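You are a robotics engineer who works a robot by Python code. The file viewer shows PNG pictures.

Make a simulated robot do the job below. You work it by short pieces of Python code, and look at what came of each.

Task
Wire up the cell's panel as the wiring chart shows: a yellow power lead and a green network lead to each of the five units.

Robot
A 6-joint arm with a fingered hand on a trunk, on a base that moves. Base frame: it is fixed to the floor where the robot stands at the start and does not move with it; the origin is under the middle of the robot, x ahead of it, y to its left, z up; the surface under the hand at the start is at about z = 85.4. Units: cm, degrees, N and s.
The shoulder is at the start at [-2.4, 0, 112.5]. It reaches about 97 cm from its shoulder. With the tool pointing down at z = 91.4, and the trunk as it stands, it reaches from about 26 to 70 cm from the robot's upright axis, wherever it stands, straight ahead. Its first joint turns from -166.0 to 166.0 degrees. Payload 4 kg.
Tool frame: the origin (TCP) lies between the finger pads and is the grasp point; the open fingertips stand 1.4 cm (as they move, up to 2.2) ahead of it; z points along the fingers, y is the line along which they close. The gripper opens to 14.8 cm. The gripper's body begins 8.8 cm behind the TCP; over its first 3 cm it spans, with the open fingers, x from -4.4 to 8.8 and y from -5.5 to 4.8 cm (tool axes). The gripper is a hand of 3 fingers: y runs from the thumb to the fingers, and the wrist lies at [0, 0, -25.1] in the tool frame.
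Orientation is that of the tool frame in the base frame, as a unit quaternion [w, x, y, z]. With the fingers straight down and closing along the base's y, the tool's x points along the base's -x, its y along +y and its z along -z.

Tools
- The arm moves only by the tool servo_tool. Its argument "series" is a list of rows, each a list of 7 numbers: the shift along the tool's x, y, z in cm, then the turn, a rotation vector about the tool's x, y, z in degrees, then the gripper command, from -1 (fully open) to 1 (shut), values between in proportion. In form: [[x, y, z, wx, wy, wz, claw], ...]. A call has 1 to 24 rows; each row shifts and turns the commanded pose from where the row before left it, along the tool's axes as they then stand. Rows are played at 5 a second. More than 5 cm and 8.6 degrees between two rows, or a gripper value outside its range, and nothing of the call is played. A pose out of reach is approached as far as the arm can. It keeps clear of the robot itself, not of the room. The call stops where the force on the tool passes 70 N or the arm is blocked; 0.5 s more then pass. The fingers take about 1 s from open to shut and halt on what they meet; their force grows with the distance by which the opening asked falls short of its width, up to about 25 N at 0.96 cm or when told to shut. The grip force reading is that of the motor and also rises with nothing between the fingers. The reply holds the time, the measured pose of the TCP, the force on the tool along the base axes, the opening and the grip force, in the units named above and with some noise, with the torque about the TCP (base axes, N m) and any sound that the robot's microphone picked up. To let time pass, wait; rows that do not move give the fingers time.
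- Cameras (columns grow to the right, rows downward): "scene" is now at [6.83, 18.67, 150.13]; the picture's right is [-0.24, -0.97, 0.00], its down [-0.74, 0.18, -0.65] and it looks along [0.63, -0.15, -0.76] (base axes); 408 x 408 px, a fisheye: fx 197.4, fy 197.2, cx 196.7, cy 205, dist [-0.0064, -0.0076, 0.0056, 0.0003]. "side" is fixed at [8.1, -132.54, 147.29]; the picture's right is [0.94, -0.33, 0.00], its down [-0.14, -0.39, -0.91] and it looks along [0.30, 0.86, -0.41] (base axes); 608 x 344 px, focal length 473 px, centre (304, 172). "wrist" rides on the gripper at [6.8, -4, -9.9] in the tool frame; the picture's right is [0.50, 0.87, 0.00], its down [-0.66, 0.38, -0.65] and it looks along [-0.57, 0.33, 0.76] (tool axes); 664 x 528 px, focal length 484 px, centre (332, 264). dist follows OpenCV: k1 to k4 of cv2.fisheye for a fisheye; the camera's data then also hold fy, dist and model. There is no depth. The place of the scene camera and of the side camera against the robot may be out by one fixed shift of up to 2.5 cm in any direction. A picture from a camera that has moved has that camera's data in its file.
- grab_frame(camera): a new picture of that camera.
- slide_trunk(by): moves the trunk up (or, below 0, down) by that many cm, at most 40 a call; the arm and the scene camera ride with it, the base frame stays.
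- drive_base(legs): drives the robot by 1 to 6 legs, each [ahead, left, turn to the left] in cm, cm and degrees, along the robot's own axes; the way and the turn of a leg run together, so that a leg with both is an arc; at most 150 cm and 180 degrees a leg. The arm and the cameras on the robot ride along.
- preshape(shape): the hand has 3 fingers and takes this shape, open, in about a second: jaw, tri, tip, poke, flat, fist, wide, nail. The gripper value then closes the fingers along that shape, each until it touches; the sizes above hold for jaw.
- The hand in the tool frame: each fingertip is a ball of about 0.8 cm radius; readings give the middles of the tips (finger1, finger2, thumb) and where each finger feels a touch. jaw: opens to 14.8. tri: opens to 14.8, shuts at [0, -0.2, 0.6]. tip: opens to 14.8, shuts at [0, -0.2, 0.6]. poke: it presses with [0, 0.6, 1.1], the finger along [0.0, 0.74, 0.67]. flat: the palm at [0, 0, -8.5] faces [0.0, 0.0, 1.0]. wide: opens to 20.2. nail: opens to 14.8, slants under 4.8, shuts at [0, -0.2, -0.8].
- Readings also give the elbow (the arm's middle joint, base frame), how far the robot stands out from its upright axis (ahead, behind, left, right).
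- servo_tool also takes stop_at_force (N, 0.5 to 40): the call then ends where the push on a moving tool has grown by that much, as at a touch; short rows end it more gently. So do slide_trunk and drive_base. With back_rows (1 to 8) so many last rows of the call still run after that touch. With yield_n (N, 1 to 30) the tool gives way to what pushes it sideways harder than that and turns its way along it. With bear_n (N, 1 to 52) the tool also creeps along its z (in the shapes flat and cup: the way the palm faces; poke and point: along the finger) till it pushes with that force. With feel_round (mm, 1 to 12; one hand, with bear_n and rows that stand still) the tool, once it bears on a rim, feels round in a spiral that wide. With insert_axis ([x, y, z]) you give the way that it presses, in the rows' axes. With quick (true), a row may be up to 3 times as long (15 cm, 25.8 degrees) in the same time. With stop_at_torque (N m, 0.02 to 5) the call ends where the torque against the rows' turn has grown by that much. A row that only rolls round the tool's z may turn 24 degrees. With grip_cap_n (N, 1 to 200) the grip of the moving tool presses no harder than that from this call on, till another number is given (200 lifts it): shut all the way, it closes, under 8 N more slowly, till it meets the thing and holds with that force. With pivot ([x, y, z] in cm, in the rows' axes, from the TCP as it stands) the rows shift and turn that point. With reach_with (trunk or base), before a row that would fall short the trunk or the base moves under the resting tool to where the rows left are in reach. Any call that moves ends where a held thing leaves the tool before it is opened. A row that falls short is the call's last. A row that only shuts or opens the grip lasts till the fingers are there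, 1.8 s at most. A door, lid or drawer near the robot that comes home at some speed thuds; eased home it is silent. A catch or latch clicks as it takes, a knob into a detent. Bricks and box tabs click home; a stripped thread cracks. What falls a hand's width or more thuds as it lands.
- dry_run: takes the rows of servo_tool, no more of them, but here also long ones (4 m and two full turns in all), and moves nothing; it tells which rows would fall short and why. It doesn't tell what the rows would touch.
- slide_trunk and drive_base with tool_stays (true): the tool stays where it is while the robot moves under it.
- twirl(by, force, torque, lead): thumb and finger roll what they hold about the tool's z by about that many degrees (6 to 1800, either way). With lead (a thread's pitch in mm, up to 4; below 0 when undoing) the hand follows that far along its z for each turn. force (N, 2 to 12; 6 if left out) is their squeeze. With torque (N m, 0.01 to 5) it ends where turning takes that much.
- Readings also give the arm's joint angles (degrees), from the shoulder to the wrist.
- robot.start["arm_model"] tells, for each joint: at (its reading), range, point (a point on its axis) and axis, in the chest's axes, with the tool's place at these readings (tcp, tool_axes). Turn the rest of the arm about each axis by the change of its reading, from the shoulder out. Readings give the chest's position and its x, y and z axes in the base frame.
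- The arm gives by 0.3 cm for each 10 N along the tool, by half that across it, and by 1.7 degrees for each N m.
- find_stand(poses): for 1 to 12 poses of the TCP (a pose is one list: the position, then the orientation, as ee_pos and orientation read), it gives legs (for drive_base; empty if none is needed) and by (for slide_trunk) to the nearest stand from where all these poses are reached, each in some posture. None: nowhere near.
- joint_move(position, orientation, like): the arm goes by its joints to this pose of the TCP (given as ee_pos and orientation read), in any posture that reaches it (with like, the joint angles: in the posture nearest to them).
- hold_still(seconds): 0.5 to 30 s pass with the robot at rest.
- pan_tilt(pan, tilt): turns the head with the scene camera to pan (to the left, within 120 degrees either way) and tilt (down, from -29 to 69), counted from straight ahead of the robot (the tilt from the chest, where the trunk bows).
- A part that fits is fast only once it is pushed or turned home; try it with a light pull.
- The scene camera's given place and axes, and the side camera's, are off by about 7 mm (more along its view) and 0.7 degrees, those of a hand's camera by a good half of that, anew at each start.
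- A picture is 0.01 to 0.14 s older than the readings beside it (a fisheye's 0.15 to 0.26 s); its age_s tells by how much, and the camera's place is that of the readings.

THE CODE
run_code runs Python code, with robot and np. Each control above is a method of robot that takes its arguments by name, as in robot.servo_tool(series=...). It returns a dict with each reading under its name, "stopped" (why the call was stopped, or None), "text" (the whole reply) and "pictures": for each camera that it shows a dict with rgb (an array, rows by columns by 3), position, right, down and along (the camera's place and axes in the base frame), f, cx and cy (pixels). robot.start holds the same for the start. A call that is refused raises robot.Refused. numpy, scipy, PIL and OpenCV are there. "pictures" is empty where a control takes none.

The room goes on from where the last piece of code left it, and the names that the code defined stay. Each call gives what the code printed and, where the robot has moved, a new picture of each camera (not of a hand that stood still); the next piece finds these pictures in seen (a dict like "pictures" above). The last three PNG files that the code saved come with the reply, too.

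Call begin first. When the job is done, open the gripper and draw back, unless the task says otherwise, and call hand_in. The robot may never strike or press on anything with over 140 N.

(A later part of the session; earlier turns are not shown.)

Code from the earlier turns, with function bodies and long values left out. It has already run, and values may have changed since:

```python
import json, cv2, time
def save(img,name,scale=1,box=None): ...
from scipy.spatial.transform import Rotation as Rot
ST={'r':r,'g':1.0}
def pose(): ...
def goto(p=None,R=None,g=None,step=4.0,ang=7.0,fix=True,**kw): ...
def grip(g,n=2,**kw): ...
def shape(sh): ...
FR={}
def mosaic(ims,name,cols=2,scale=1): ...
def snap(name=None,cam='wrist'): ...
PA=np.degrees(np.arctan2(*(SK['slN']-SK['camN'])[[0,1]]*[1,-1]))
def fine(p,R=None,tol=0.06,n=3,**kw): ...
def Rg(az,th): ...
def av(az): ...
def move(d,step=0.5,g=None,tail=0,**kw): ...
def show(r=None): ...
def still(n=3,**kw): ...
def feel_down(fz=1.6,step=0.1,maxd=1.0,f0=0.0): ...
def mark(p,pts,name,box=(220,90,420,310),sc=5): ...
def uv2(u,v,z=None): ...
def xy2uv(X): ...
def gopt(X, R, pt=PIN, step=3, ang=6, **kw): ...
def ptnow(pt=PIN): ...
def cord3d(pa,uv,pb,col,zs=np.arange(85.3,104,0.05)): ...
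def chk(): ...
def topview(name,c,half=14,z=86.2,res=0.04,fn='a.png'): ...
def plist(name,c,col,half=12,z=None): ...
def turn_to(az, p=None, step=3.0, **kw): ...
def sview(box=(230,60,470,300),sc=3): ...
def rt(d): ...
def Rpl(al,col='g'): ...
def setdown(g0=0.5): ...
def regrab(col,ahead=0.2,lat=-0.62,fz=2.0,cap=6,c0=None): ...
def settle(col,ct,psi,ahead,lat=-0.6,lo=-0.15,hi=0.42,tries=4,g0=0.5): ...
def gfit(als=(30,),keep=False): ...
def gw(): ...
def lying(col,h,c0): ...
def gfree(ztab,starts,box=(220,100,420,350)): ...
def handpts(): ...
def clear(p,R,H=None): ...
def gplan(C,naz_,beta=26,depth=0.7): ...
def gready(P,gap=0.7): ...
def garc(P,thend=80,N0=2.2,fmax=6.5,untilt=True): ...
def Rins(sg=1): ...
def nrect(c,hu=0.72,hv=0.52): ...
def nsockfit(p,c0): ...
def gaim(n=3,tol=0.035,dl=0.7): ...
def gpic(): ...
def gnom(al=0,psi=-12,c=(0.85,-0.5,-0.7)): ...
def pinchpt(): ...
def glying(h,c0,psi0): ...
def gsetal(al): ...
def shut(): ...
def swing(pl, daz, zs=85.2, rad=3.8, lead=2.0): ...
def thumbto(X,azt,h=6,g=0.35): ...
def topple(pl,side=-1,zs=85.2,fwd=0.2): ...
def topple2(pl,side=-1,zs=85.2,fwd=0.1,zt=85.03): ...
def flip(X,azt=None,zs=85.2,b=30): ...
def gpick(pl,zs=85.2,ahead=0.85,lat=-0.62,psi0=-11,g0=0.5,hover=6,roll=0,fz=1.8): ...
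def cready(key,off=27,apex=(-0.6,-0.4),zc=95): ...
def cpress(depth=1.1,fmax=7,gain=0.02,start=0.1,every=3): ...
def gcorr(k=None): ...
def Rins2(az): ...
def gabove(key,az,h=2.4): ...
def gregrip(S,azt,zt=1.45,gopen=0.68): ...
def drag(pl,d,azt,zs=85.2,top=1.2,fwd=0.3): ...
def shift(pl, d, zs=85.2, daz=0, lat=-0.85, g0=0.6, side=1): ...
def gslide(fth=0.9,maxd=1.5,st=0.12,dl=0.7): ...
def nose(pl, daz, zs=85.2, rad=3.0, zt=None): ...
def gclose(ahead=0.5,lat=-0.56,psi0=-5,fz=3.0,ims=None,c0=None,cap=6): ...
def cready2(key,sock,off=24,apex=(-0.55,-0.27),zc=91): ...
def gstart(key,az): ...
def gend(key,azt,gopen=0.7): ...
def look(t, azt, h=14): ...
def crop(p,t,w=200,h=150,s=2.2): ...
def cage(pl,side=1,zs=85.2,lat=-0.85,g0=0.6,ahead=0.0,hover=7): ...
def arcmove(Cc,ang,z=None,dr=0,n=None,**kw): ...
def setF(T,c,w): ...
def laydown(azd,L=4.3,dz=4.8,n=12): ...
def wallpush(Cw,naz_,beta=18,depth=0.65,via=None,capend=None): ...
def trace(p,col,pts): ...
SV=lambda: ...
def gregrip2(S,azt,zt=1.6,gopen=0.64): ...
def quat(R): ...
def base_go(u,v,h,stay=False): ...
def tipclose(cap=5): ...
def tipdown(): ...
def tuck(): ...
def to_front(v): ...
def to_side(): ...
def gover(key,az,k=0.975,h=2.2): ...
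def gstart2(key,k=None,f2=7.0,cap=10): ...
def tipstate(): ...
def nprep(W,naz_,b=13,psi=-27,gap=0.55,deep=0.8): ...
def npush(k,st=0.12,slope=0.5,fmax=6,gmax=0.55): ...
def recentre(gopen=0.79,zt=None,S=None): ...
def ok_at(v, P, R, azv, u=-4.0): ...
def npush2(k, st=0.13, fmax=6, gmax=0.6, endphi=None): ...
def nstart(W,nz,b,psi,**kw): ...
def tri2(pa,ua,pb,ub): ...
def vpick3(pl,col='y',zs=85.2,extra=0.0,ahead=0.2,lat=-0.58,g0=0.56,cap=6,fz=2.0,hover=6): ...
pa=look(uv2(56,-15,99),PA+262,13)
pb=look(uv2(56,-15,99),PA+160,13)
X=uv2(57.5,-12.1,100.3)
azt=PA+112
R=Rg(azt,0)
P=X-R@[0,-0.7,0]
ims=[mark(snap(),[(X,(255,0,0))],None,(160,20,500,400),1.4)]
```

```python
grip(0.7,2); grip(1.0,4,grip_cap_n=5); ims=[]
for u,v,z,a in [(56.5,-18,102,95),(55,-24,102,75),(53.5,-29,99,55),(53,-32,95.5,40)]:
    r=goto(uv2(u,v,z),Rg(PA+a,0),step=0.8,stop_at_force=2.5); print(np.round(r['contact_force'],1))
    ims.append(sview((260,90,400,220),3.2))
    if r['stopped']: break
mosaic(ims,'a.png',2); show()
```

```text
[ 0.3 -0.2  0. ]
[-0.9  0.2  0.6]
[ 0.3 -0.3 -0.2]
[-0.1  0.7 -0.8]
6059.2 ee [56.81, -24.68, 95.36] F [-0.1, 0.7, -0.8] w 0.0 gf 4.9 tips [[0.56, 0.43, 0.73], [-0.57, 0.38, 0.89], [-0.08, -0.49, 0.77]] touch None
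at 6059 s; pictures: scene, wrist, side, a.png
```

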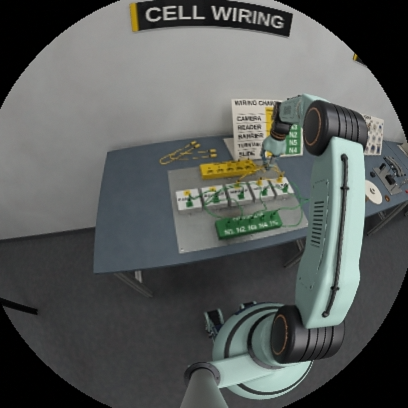

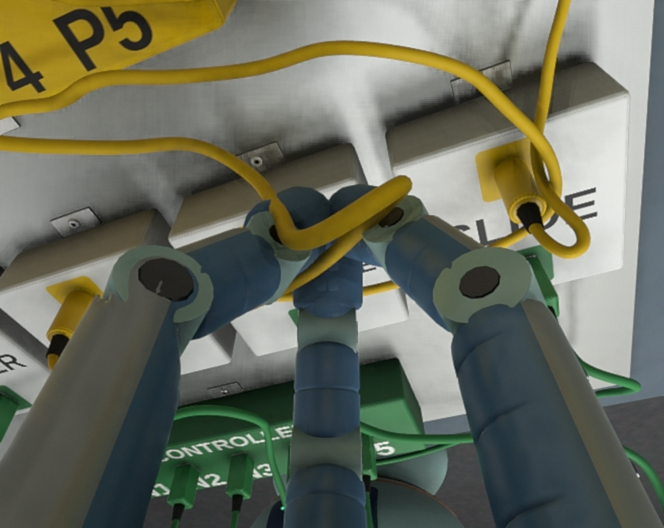

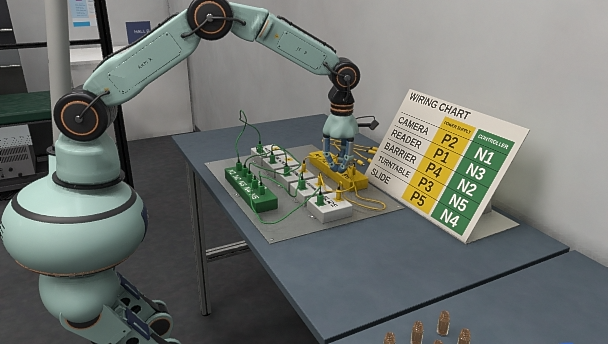

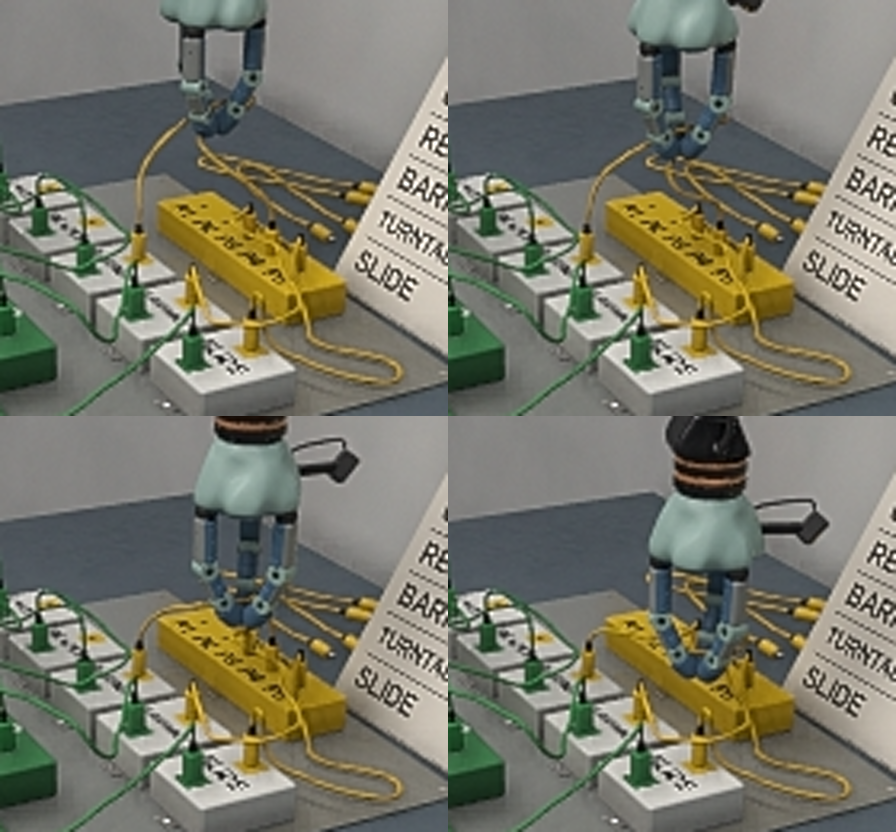

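```python
r=goto(uv2(54,-35.5,93.5),Rg(PA+40,0),step=0.5,stop_at_force=2.0); print(np.round(r['contact_force'],1)); still(3)
ims=[snap()['rgb']]
goto(uv2(53.5,-33,95.5),step=0.6); grip(0.6,2); grip(0.25,3); ims.append(snap()['rgb'])
r=goto(uv2(52,-30,103),step=0.6,stop_at_force=1.5); ims.append(snap()['rgb'])
mosaic([cv2.resize(i,None,fx=0.75,fy=0.75) for i in ims],'a.png',3); save(sview((250,80,400,220),5),'b.png'); show()
```

```text
[-0.3  1.4  0.2]
6070.7 ee [55.55, -22.83, 103.05] F [0.1, 0.4, -0.4] w 5.49 gf 0.1 tips [[3.11, 1.83, 0.64], [-3.11, 1.75, 0.6], [0.02, -3.6, 0.62]] touch None
at 6071 s; pictures: scene, wrist, side, a.png, b.png
```

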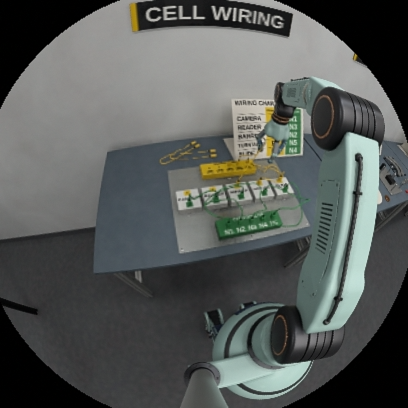

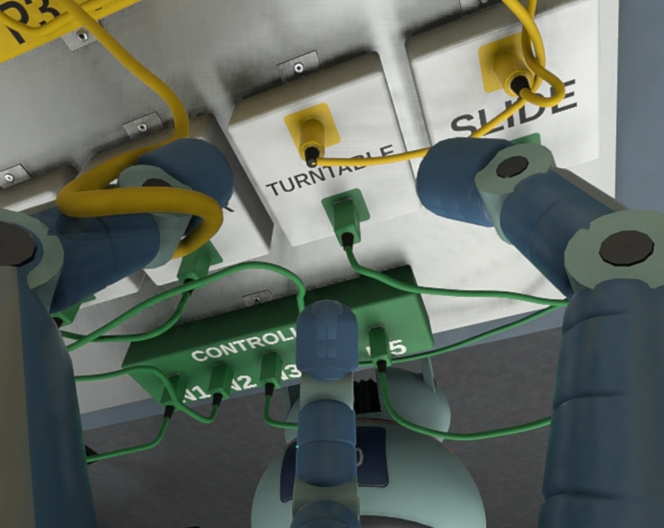

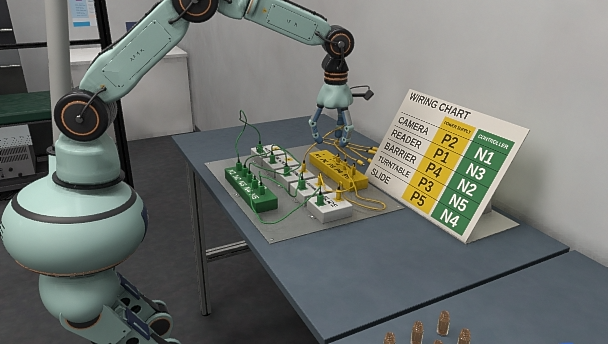

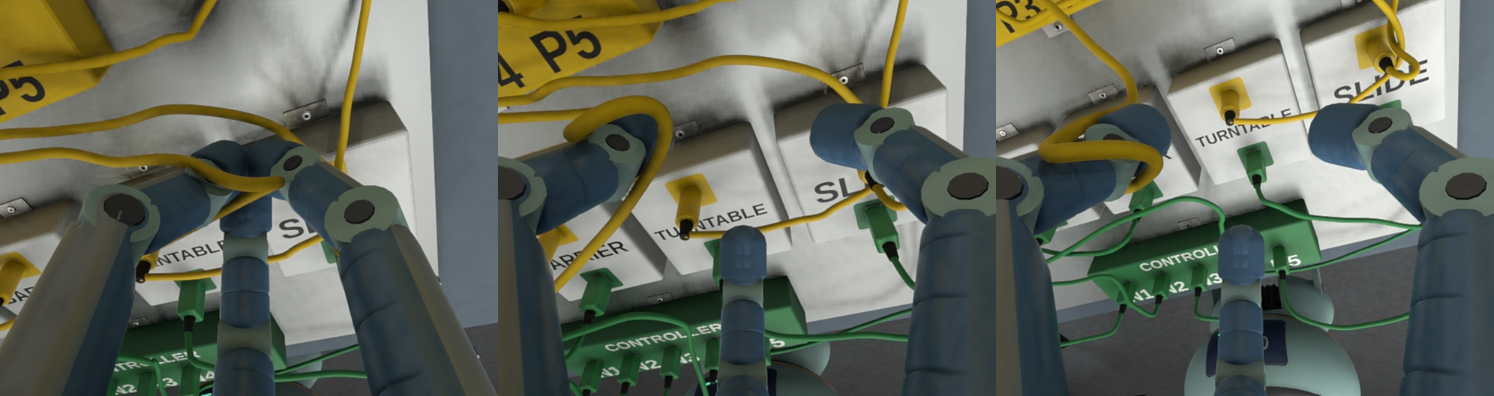

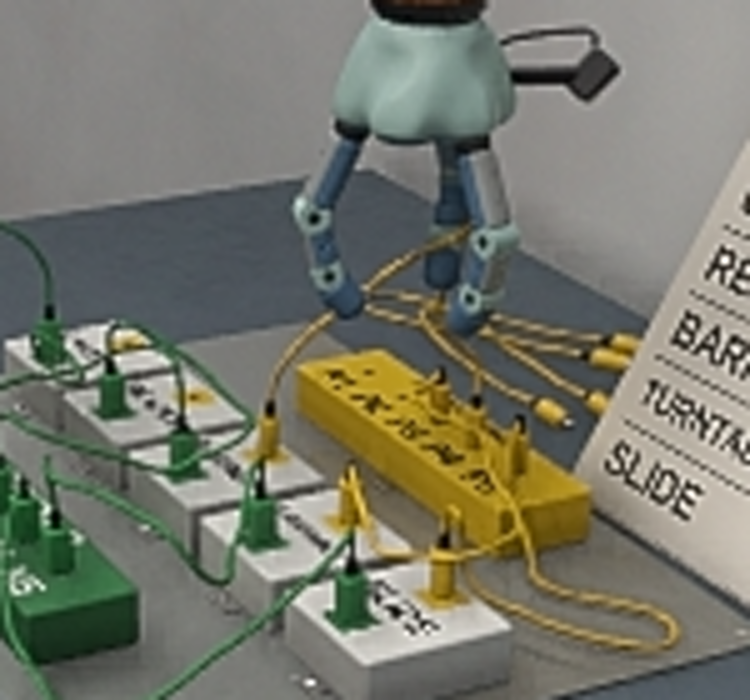

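```python
p0,R0=pose(); 
# keep the thumb in place while opening: move the hand away from it
goto(p0+R0@[0,2.6,0],R0,g=-0.5,step=0.5); still(3); ims=[snap()['rgb']]
r=move([0,0,6]+av(PA+90)*1.5,0.5,stop_at_force=1.5,tail=2); ims.append(snap()['rgb'])
r=move([0,0,4],0.8,stop_at_force=1.5,tail=2); ims.append(snap()['rgb'])
mosaic([cv2.resize(i,None,fx=0.75,fy=0.75) for i in ims],'a.png',3); save(sview((250,60,400,220),5),'b.png'); show()
```

```text
6078.3 ee [53.61, -23.32, 113.1] F [0.01, 0.32, -0.2] w 11.07 gf 0.0 tips [[5.45, 3.09, 0.55], [-5.45, 3.29, 0.57], [-0.04, -6.4, 0.51]] touch None
at 6078 s; pictures: scene, wrist, side, a.png, b.png
```

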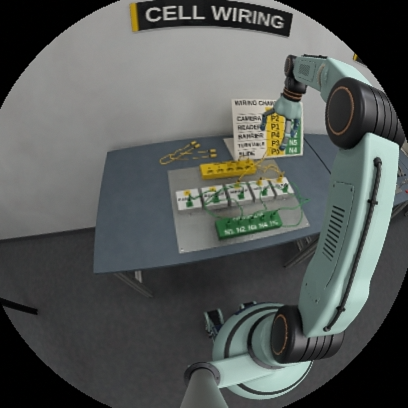

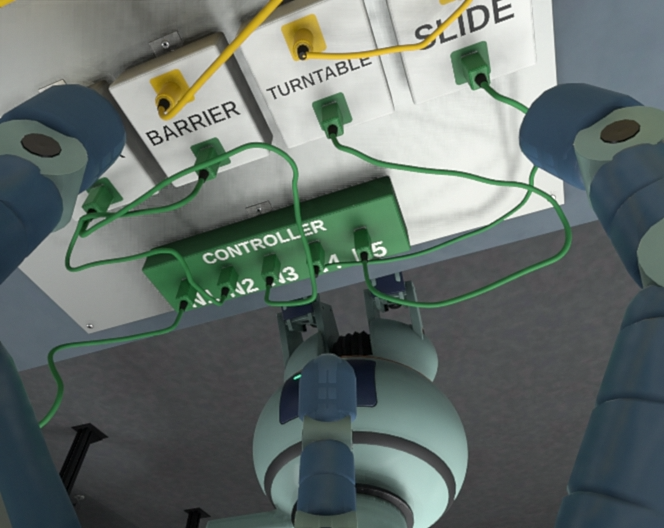

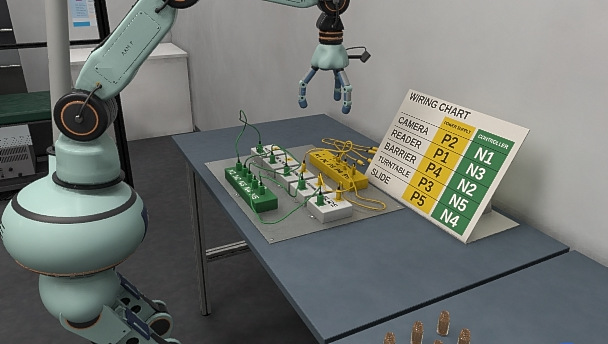

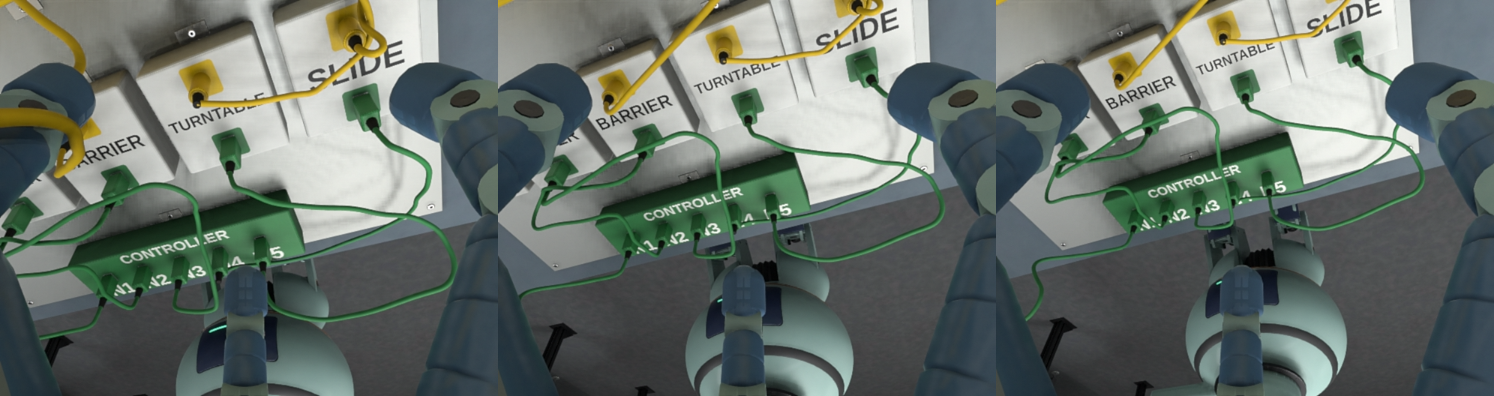

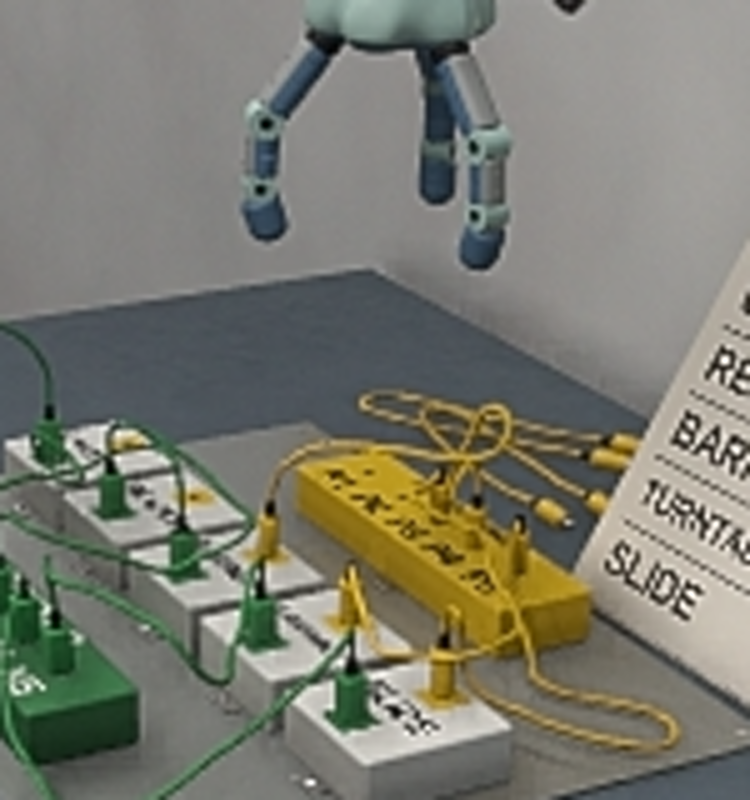

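```python
grip(0.3,4)
to_side(); show()
```

```text
goto err 0.30299737204418187 0.38369204431799997
base None [-4.93 85.88] 6.9 [23.62, 89.34, 111.97]
None
base None [46.34 84.4 ] -90.4413381111635 [45.92 44.18]
base None [50.2  73.46] -89.9413381111635 [50.5  32.91]
base None [51.06 70.14] -89.9413381111635 [51.51 29.58]
6106.7 ee [47.12, 36.17, 111.85] F [0.2, -0.7, 0.1] w 5.26 gf 0.0 tips [[2.9, 1.73, 0.62], [-2.87, 1.7, 0.58], [0.0, -3.39, 0.67]] touch None
at 6107 s; pictures: scene, wrist, side
```

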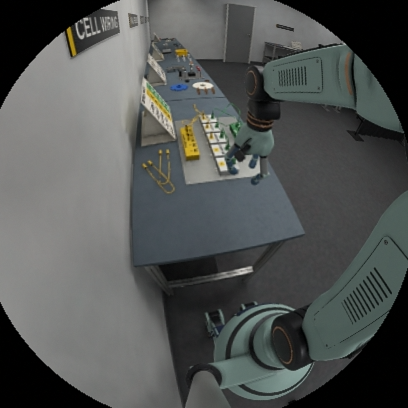

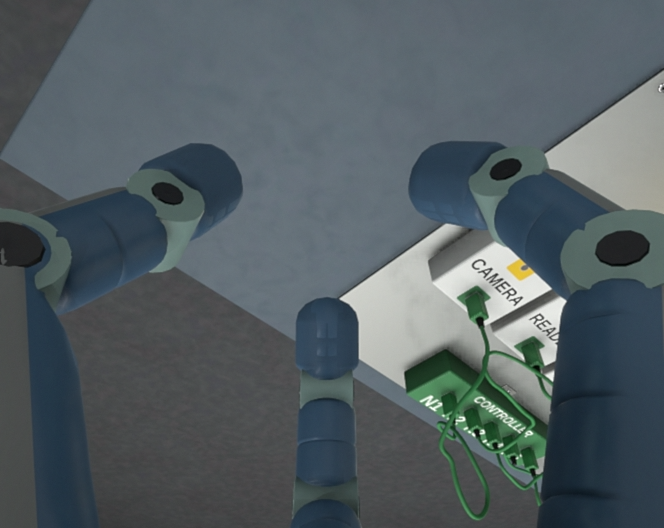

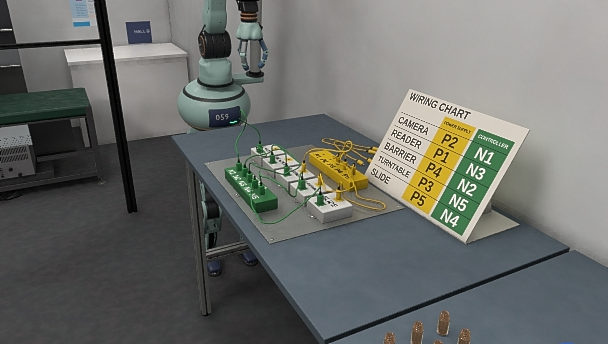

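```python
grip(-0.2,3)
p=look(uv2(75.5,4,85.4),PA+160,15); FR['r']=p; topview('r',uv2(76,1,85.4),half=18,z=85.4,res=0.04)
Y=plist('r',uv2(78,-10,85.9),'y',half=12); show()
```

```text
plug [81.63 -7.48] az -54.8 2.96 1.41
  plug [ 72.48 -13.94] az -83.2 2.96 1.34
  plug [84.42 -5.91] az -55.6 2.94 1.36
6111.0 ee [71.48, 21.74, 100.37] F [-0.31, 0.45, -0.12] w 8.8 gf 0.0 tips [[4.49, 2.56, 0.53], [-4.55, 2.56, 0.65], [0.02, -5.3, 0.59]] touch None
at 6111 s; pictures: scene, wrist, side, a.png
```

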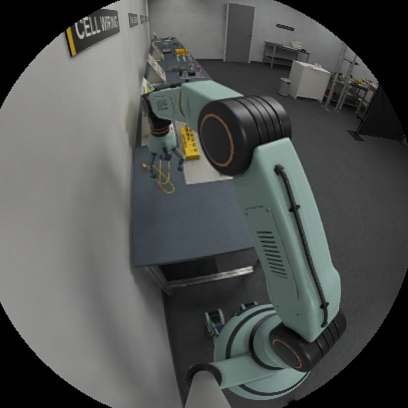

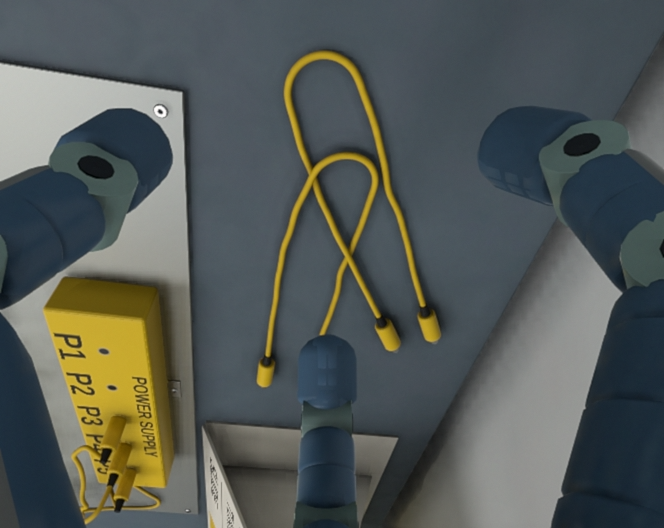

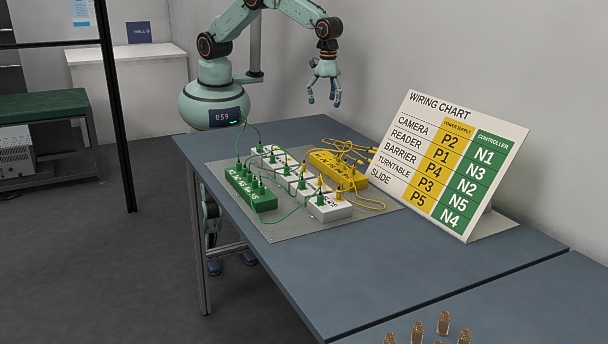

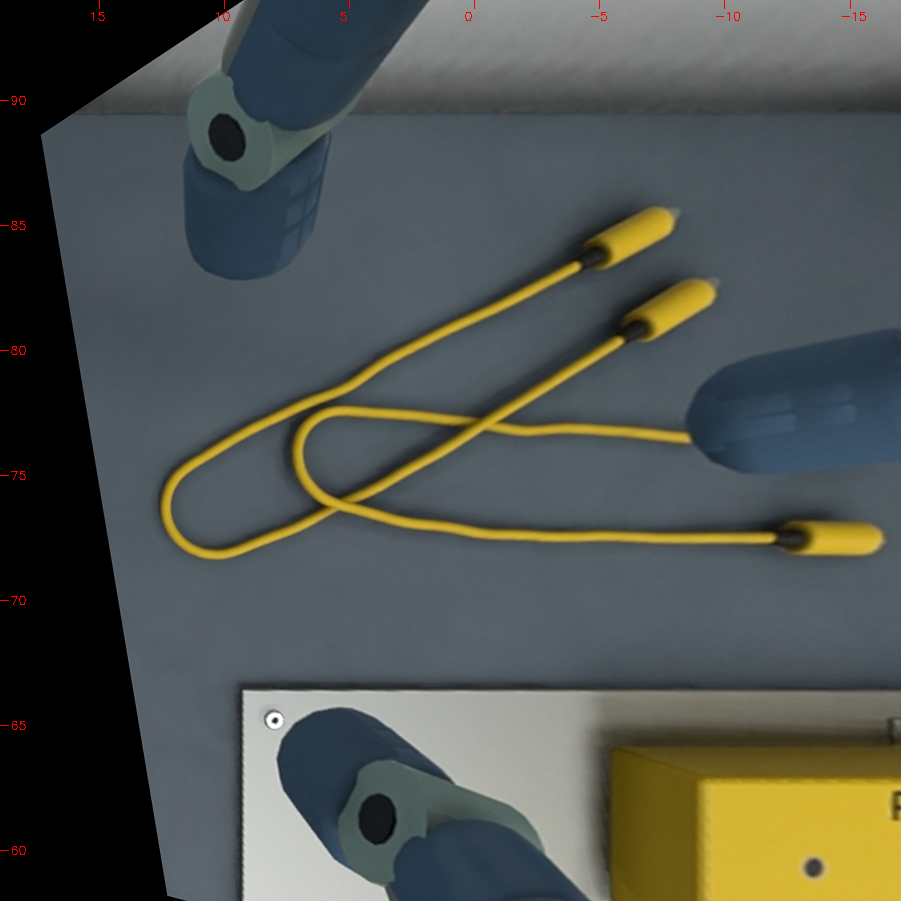

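```python
def leanR(azt,b):
    # upright hand leaning so that the thumb is lowest
    return Rot.from_rotvec(np.cross([0,0,1.],av(azt))*np.radians(b)).as_matrix()@Rg(azt,0)
def hook(X,azt,b=5,g=0.2,zs=85.2):
    if ST['r']['shape']!='tip': shape('tip')
    grip(g,4,grip_cap_n=6); t=np.array(ST['r']['fingertips'][2]); ST['th']=t; R=leanR(azt,b); X=np.r_[X[:2],zs+0.8]
    turn_to(azt,X-R@t+[0,0,7]); fine(X-R@t+[0,0,1.2],R,step=1.5,stop_at_force=3); still(2); im=mark(snap(),[(X*[1,1,0]+[0,0,zs],(255,0,0))],None,(60,20,440,360),1.3)
    move([0,0,-0.9],0.3,stop_at_force=2.5); ok,f=feel_down(0.8,0.12,0.9); z=ptnow(t)[2]; print('touch',ok,z,ST['r'].get('touch')); move([0,0,0.08],0.08,tail=1); ST['zh']=ptnow(t)[2]; ST['b']=b
    return [im,mark(snap(),[],None,(60,20,440,360),1.3)]
def drag(path,f=3.5):
    for u,v,a in path:
        r=gopt(uv2(u,v,ST['zh']),leanR(PA+a,ST['b']),ST['th'],step=0.9,ang=4,stop_at_force=f); print(np.round(r['contact_force'],1),end=' ')
        if r['stopped']: return False
    return True
def unhook(azpull):
    move(-av(azpull)*0.7,0.35); move([0,0,8],1.2,tail=1)
ims=hook(uv2(73.9,10,0),PA-45); mosaic(ims,'a.png',2); show()
```

```text
touch True 85.86209206956678 [None, None, [0.22, -4.13, 1.55]]
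6131.9 ee [68.99, 21.9, 86.75] F [-0.2, 0.0, 2.2] w 5.82 gf 0.2 tips [[3.16, 1.93, 0.6], [-3.15, 1.9, 0.65], [-0.01, -3.68, 0.66]] touch [None, None, [0.2, -4.11, 1.52]]
at 6132 s; pictures: scene, wrist, side, a.png
```

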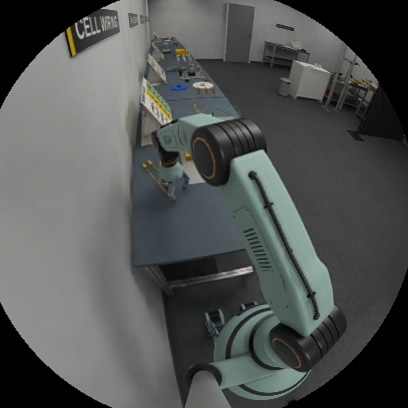

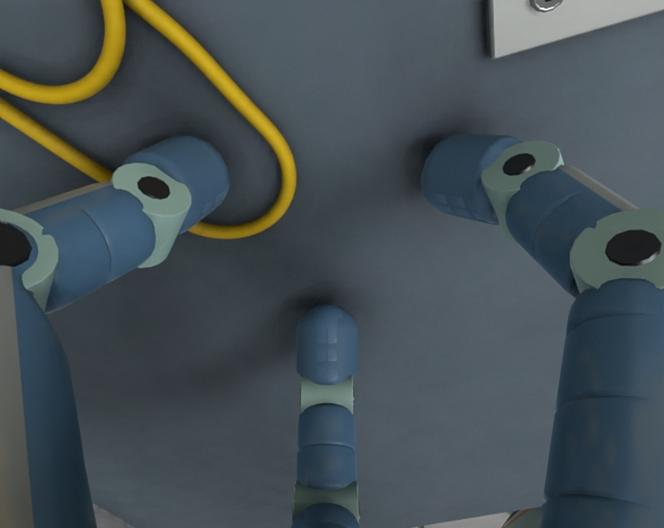

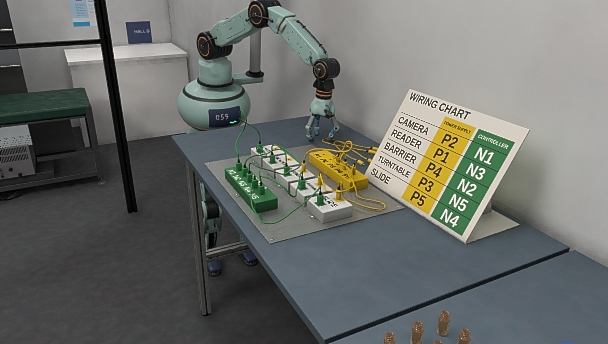

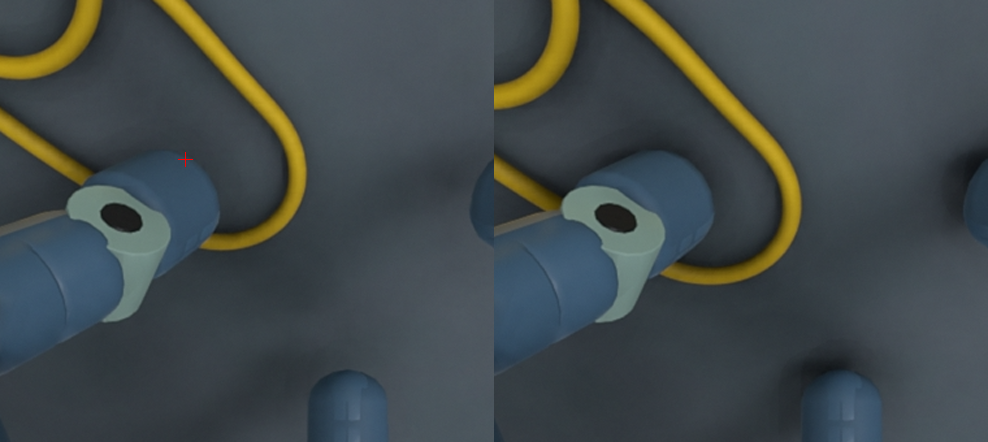

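```python
ST['zh']+=0.06
def scn(box=(120,130,260,250),sc=6):
    s=snap(None,'scene'); return cv2.resize(s['rgb'][box[1]:box[3],box[0]:box[2]],None,fx=sc,fy=sc,interpolation=cv2.INTER_CUBIC)
ok=drag([(69,19.5,-48),(64,28,-48)]); ims=[sview((270,110,400,190),5)]
ok=ok and drag([(58,33,-35)]); ims.append(sview((250,100,380,180),5)); mosaic(ims,'a.png',2); save(scn(),'b.png'); show()
```

```text
[0.4 1.1 0. ] STOPPED: stopped in row 12: the force on the tool changed by as much as was asked; the commanded pose now lies on the row's line, as far along as the tool got
[ 0.4 -0.4  1.3] 6141.6 ee [56.89, 38.48, 86.76] F [0.4, -0.4, 1.3] w 5.75 gf 0.1 tips [[3.16, 1.93, 0.6], [-3.15, 1.9, 0.65], [-0.05, -3.81, 0.59]] touch None
at 6142 s; pictures: scene, wrist, side, a.png, b.png
```

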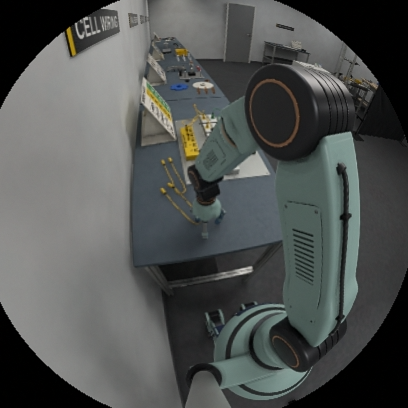

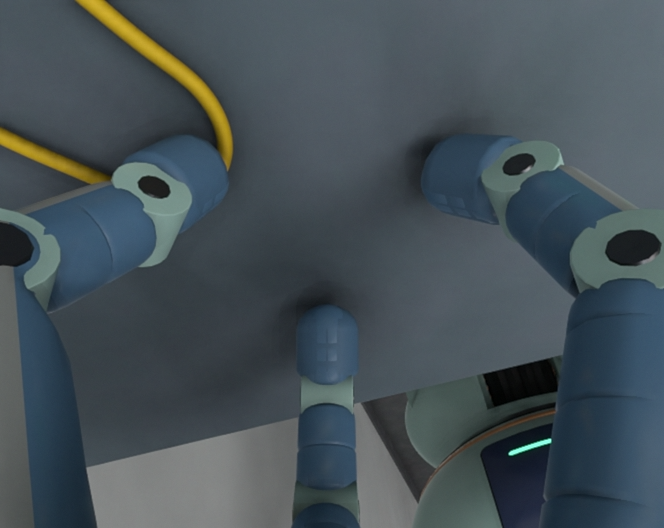

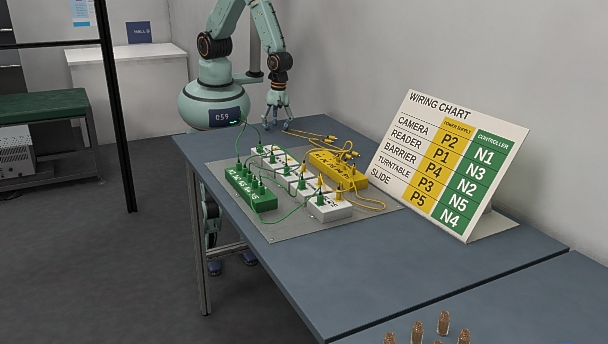

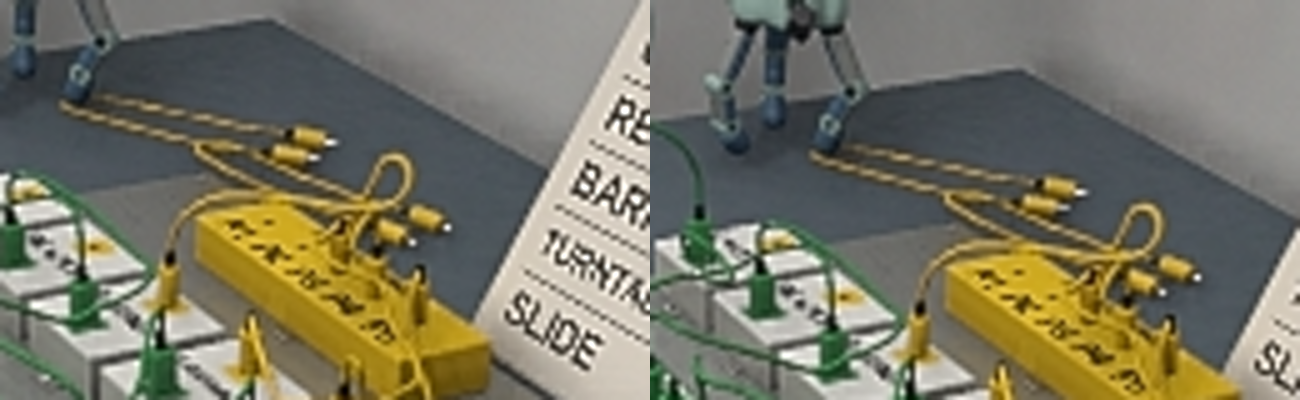

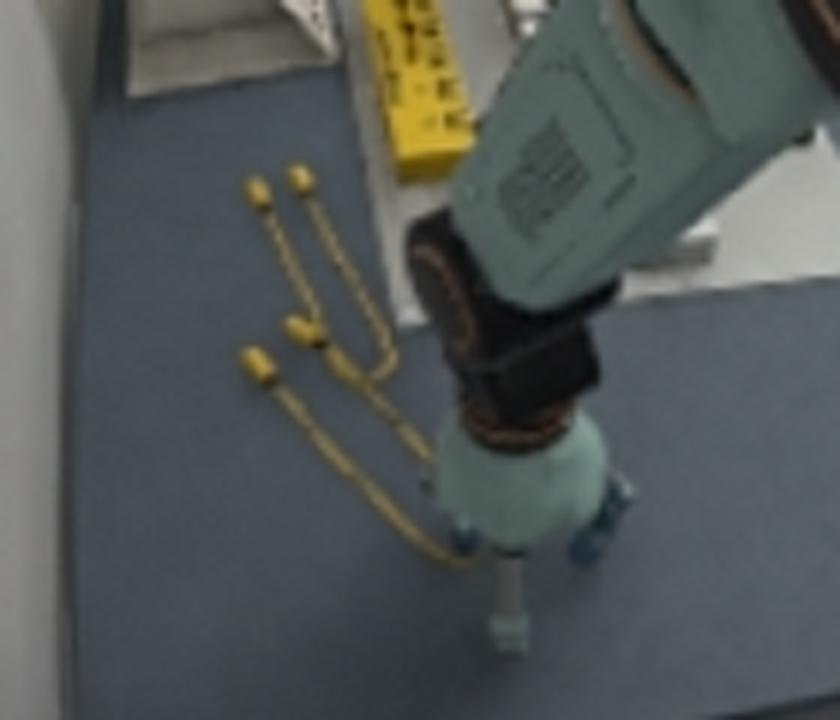

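```python
ok=drag([(57,33,-38)],f=5); ims=[scn()]
ok=ok and drag([(48,35,-20),(38,35,-10)],f=5); ims.append(scn()); mosaic(ims,'a.png',2); show()
```

```text
[ 0.  -0.9  1.2] [ 0.6 -0.4  0. ] [ 0.9 -0.1  0.2] 6155.0 ee [29.28, 39.91, 86.67] F [0.9, -0.1, 0.2] w 5.88 gf 0.0 tips [[3.16, 1.93, 0.6], [-3.15, 1.9, 0.65], [0.02, -3.65, 0.56]] touch None
at 6155 s; pictures: scene, wrist, side, a.png
```

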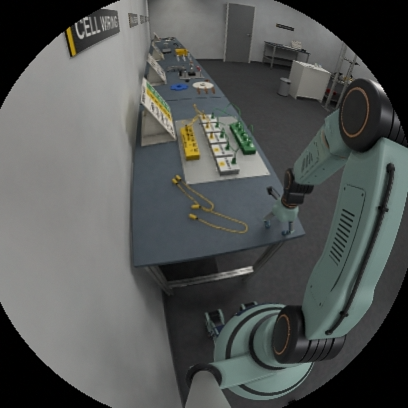

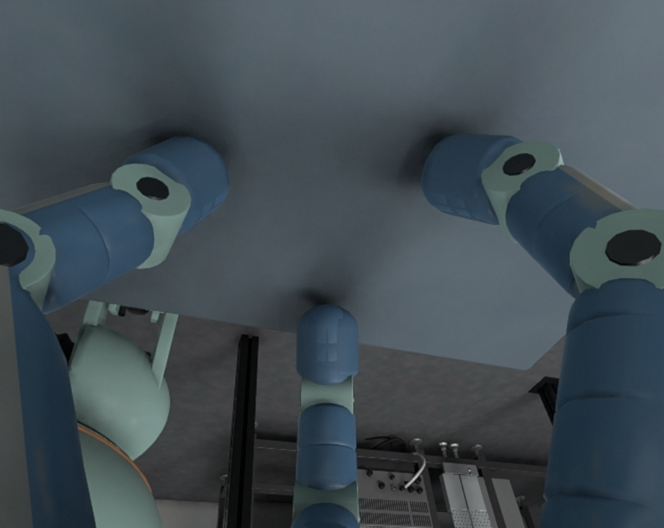

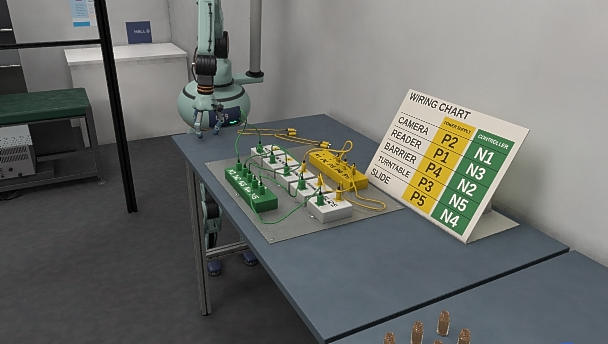

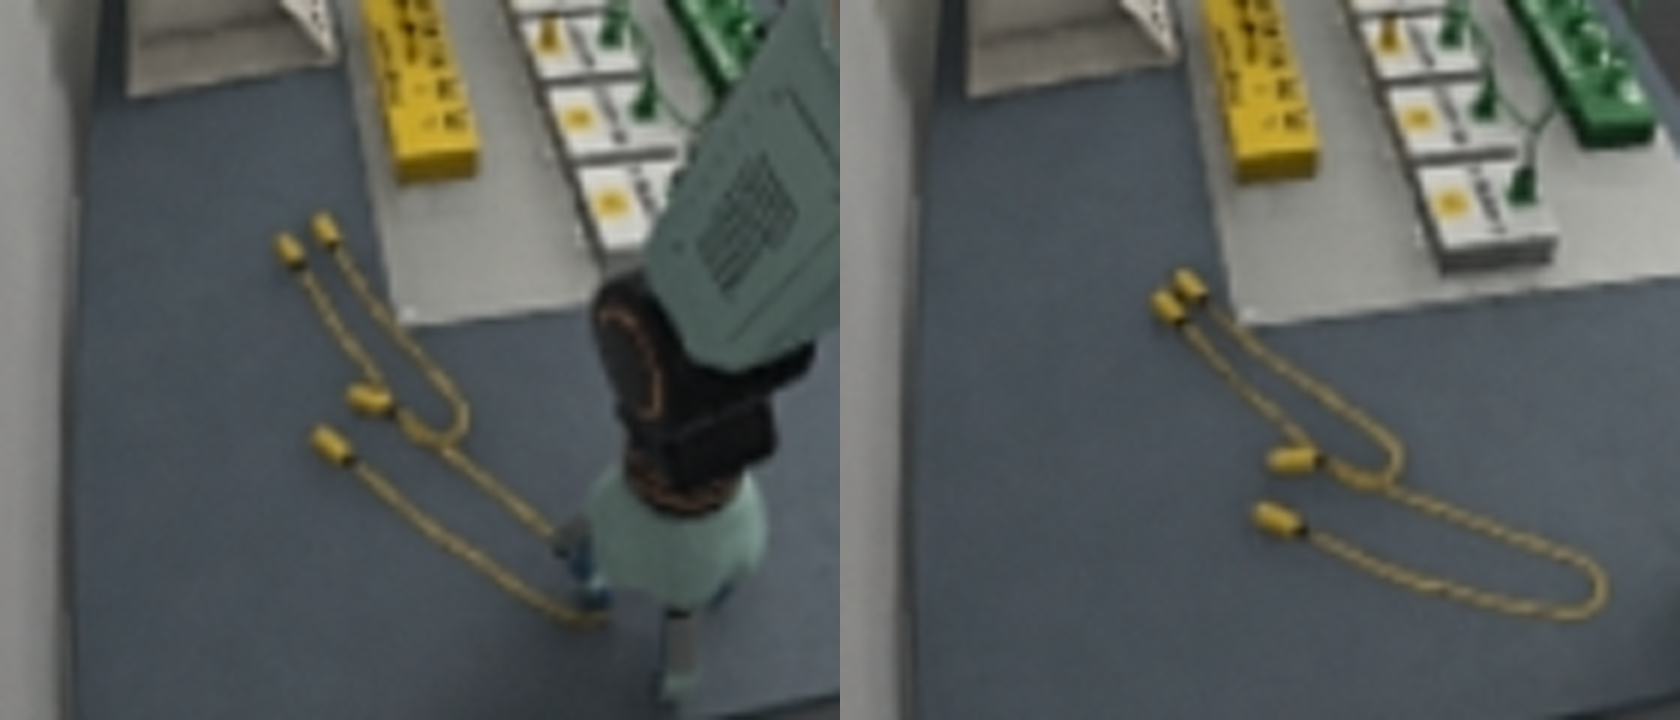

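```python
move([0,0,12],2); grip(-0.3,3)
p=look(uv2(57,22,85.4),PA+170,20); FR['r']=p; topview('r',uv2(57,22,85.4),half=18,z=85.4,res=0.04)
Y=plist('r',uv2(62,18,85.9),'y',half=16); show()
```

```text
goto err 0.3444849648698322 0.46706081105084263
  plug [64.48 21.33] az -1.9 2.88 1.53
  plug [66.2  25.48] az -29.6 2.86 1.38
  plug [70.98  6.31] az -52.1 3.03 1.38
  plug [69.2   4.48] az -54.4 2.97 1.4
6164.4 ee [47.96, 39.26, 105.33] F [0.27, 0.14, 0.23] w 9.51 gf 0.1 tips [[4.84, 2.86, 0.69], [-4.82, 2.81, 0.61], [0.01, -5.55, 0.54]] touch None
at 6164 s; pictures: scene, wrist, side, a.png
```

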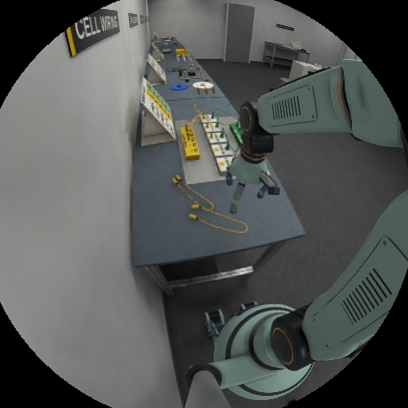

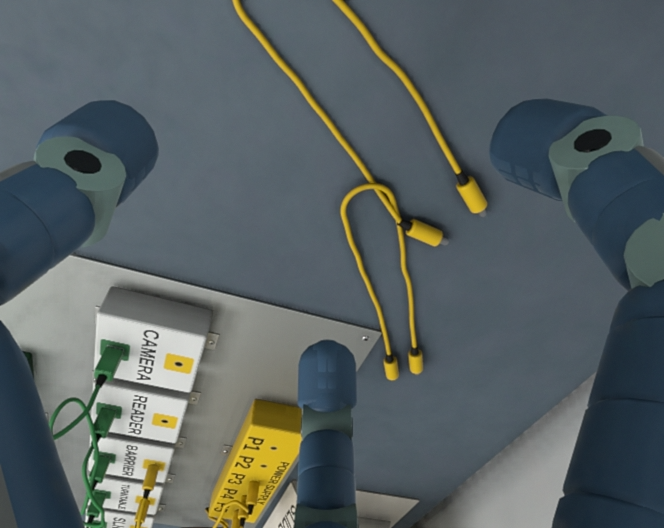

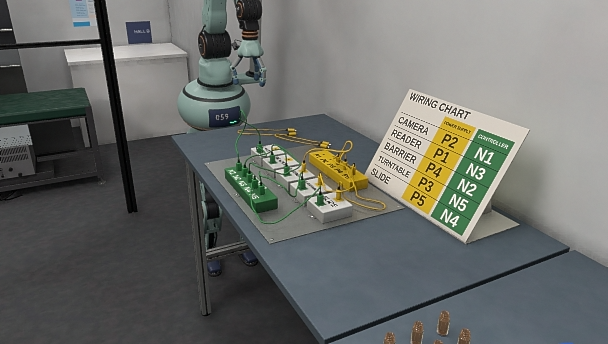

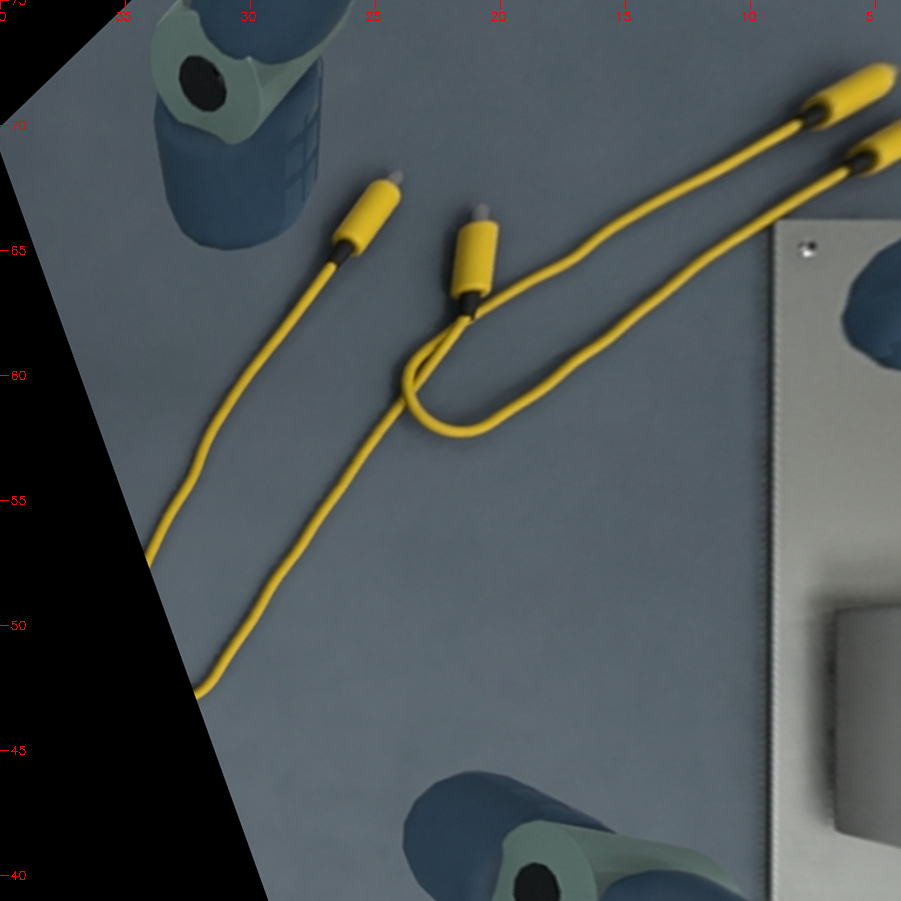

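```python
Fp=Y[1]; R=Rg(Fp['az']+90,0)
turn_to(Fp['az']+90,np.r_[Fp['c'][:2],95]+R@[0.8,-0.5,0]); grip(0.6,4); still(2); snap('lk'); L=plist('lk',Fp['c'],'y',half=3)
Fp=min(L,key=lambda q:np.linalg.norm(q['c']-Fp['c']))
if abs((Fp['az']+30+180)%360-180)>90: Fp['az']-=180
ims=cage(Fp,1,lat=-0.75,ahead=0.1,g0=0.62); mosaic(ims,'a.png',2); show()
```

```text
plug [66.05 25.69] az -28.0 2.76 1.33
6177.9 ee [61.67, 33.72, 88.56] F [0.2, -0.6, 0.3] w 2.79 gf 0.1 tips [[1.93, 1.09, 0.53], [-1.92, 1.12, 0.6], [-0.01, -2.19, 0.64]] touch None
touch True -0.020000000000010232 [None, [-1.85, 1.01, 1.52], [0.1, -2.35, 1.44]]
6185.6 ee [61.53, 33.63, 86.58] F [-0.5, -0.12, 5.27] w 2.68 gf 0.1 tips [[1.93, 1.09, 0.53], [-1.92, 1.12, 0.6], [-0.01, -2.19, 0.64]] touch [None, [-1.85, 1.01, 1.52], [0.1, -2.35, 1.44]]
at 6186 s; pictures: scene, wrist, side, a.png
```

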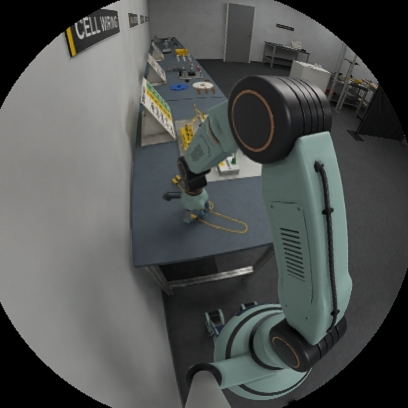

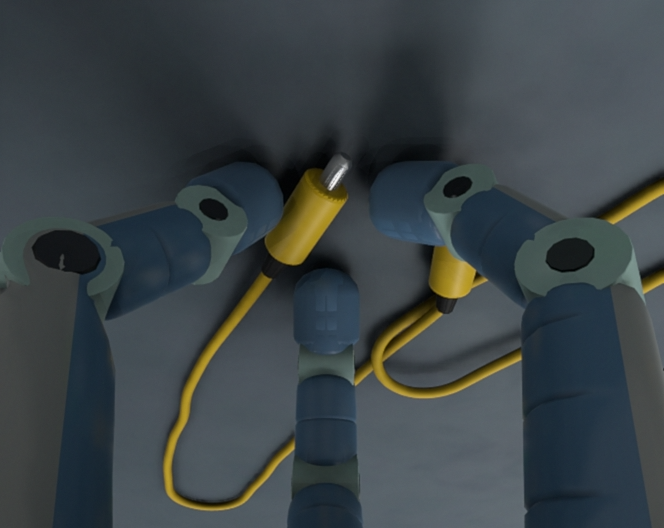

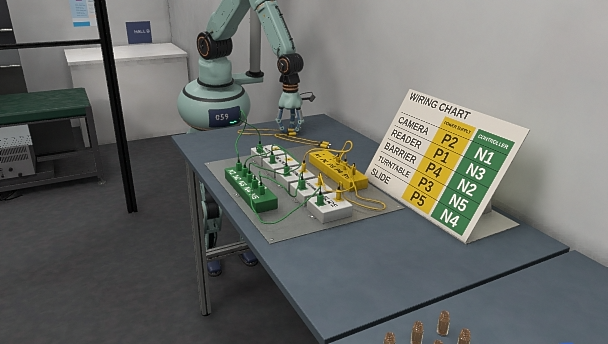

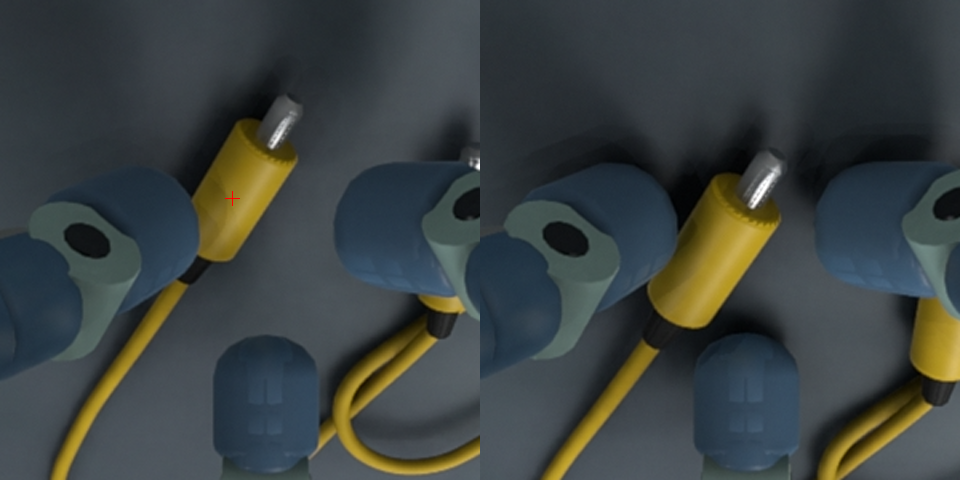

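```python
move([0,0,0.06],0.06); im=tipclose(cap=6); grip(1.0,3,grip_cap_n=6); chk(); ims=[]
for u,v,z in [(62,28,97),(57,28,108),(56,27,118),(56,26,127)]:
    r=goto(uv2(u,v,z),step=1.2,stop_at_force=3); chk(); ims.append(sview((210,20,370,170),2.8))
    if r['stopped']: break
mosaic(ims,'a.png',4); save(scn(),'b.png'); show()
```

```text
6189.7 ee [61.54, 33.62, 86.57] F [-0.33, -0.07, 0.78] w 1.82 gf 5.8 tips [[0.97, 0.57, 0.43], [-1.08, 0.73, 0.44], [-0.01, -1.69, 0.56]] touch [[0.93, 0.02, 0.72], [-0.83, 0.17, 0.72], [-0.09, -1.1, 0.68]]
STOPPED: stopped in row 7: the held thing left the tool; the commanded pose is now the measured one
6194.9 ee [59.4, 34.96, 92.69] F [0.7, 0.3, 0.3] w 0.65 gf 0.1 tips [[0.86, 0.52, 0.53], [-0.92, 0.52, 0.62], [0.02, -1.22, 0.56]] touch None
['heard: thud']
Traceback (most recent call last):
  File "code480", line 3, in <module>
    r=goto(uv2(u,v,z),step=1.2,stop_at_force=3); chk(); ims.append(sview((210,20,370,170),2.8))
                                                 ~~~^^
  File "code59", line 6, in chk
    if not held(): show(); raise Lost('plug not held')
                           ^^^^^^^^^^^^^^^^^^^^^^^^^^^
Lost: plug not held
at 6195 s; pictures: scene, wrist, side
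```

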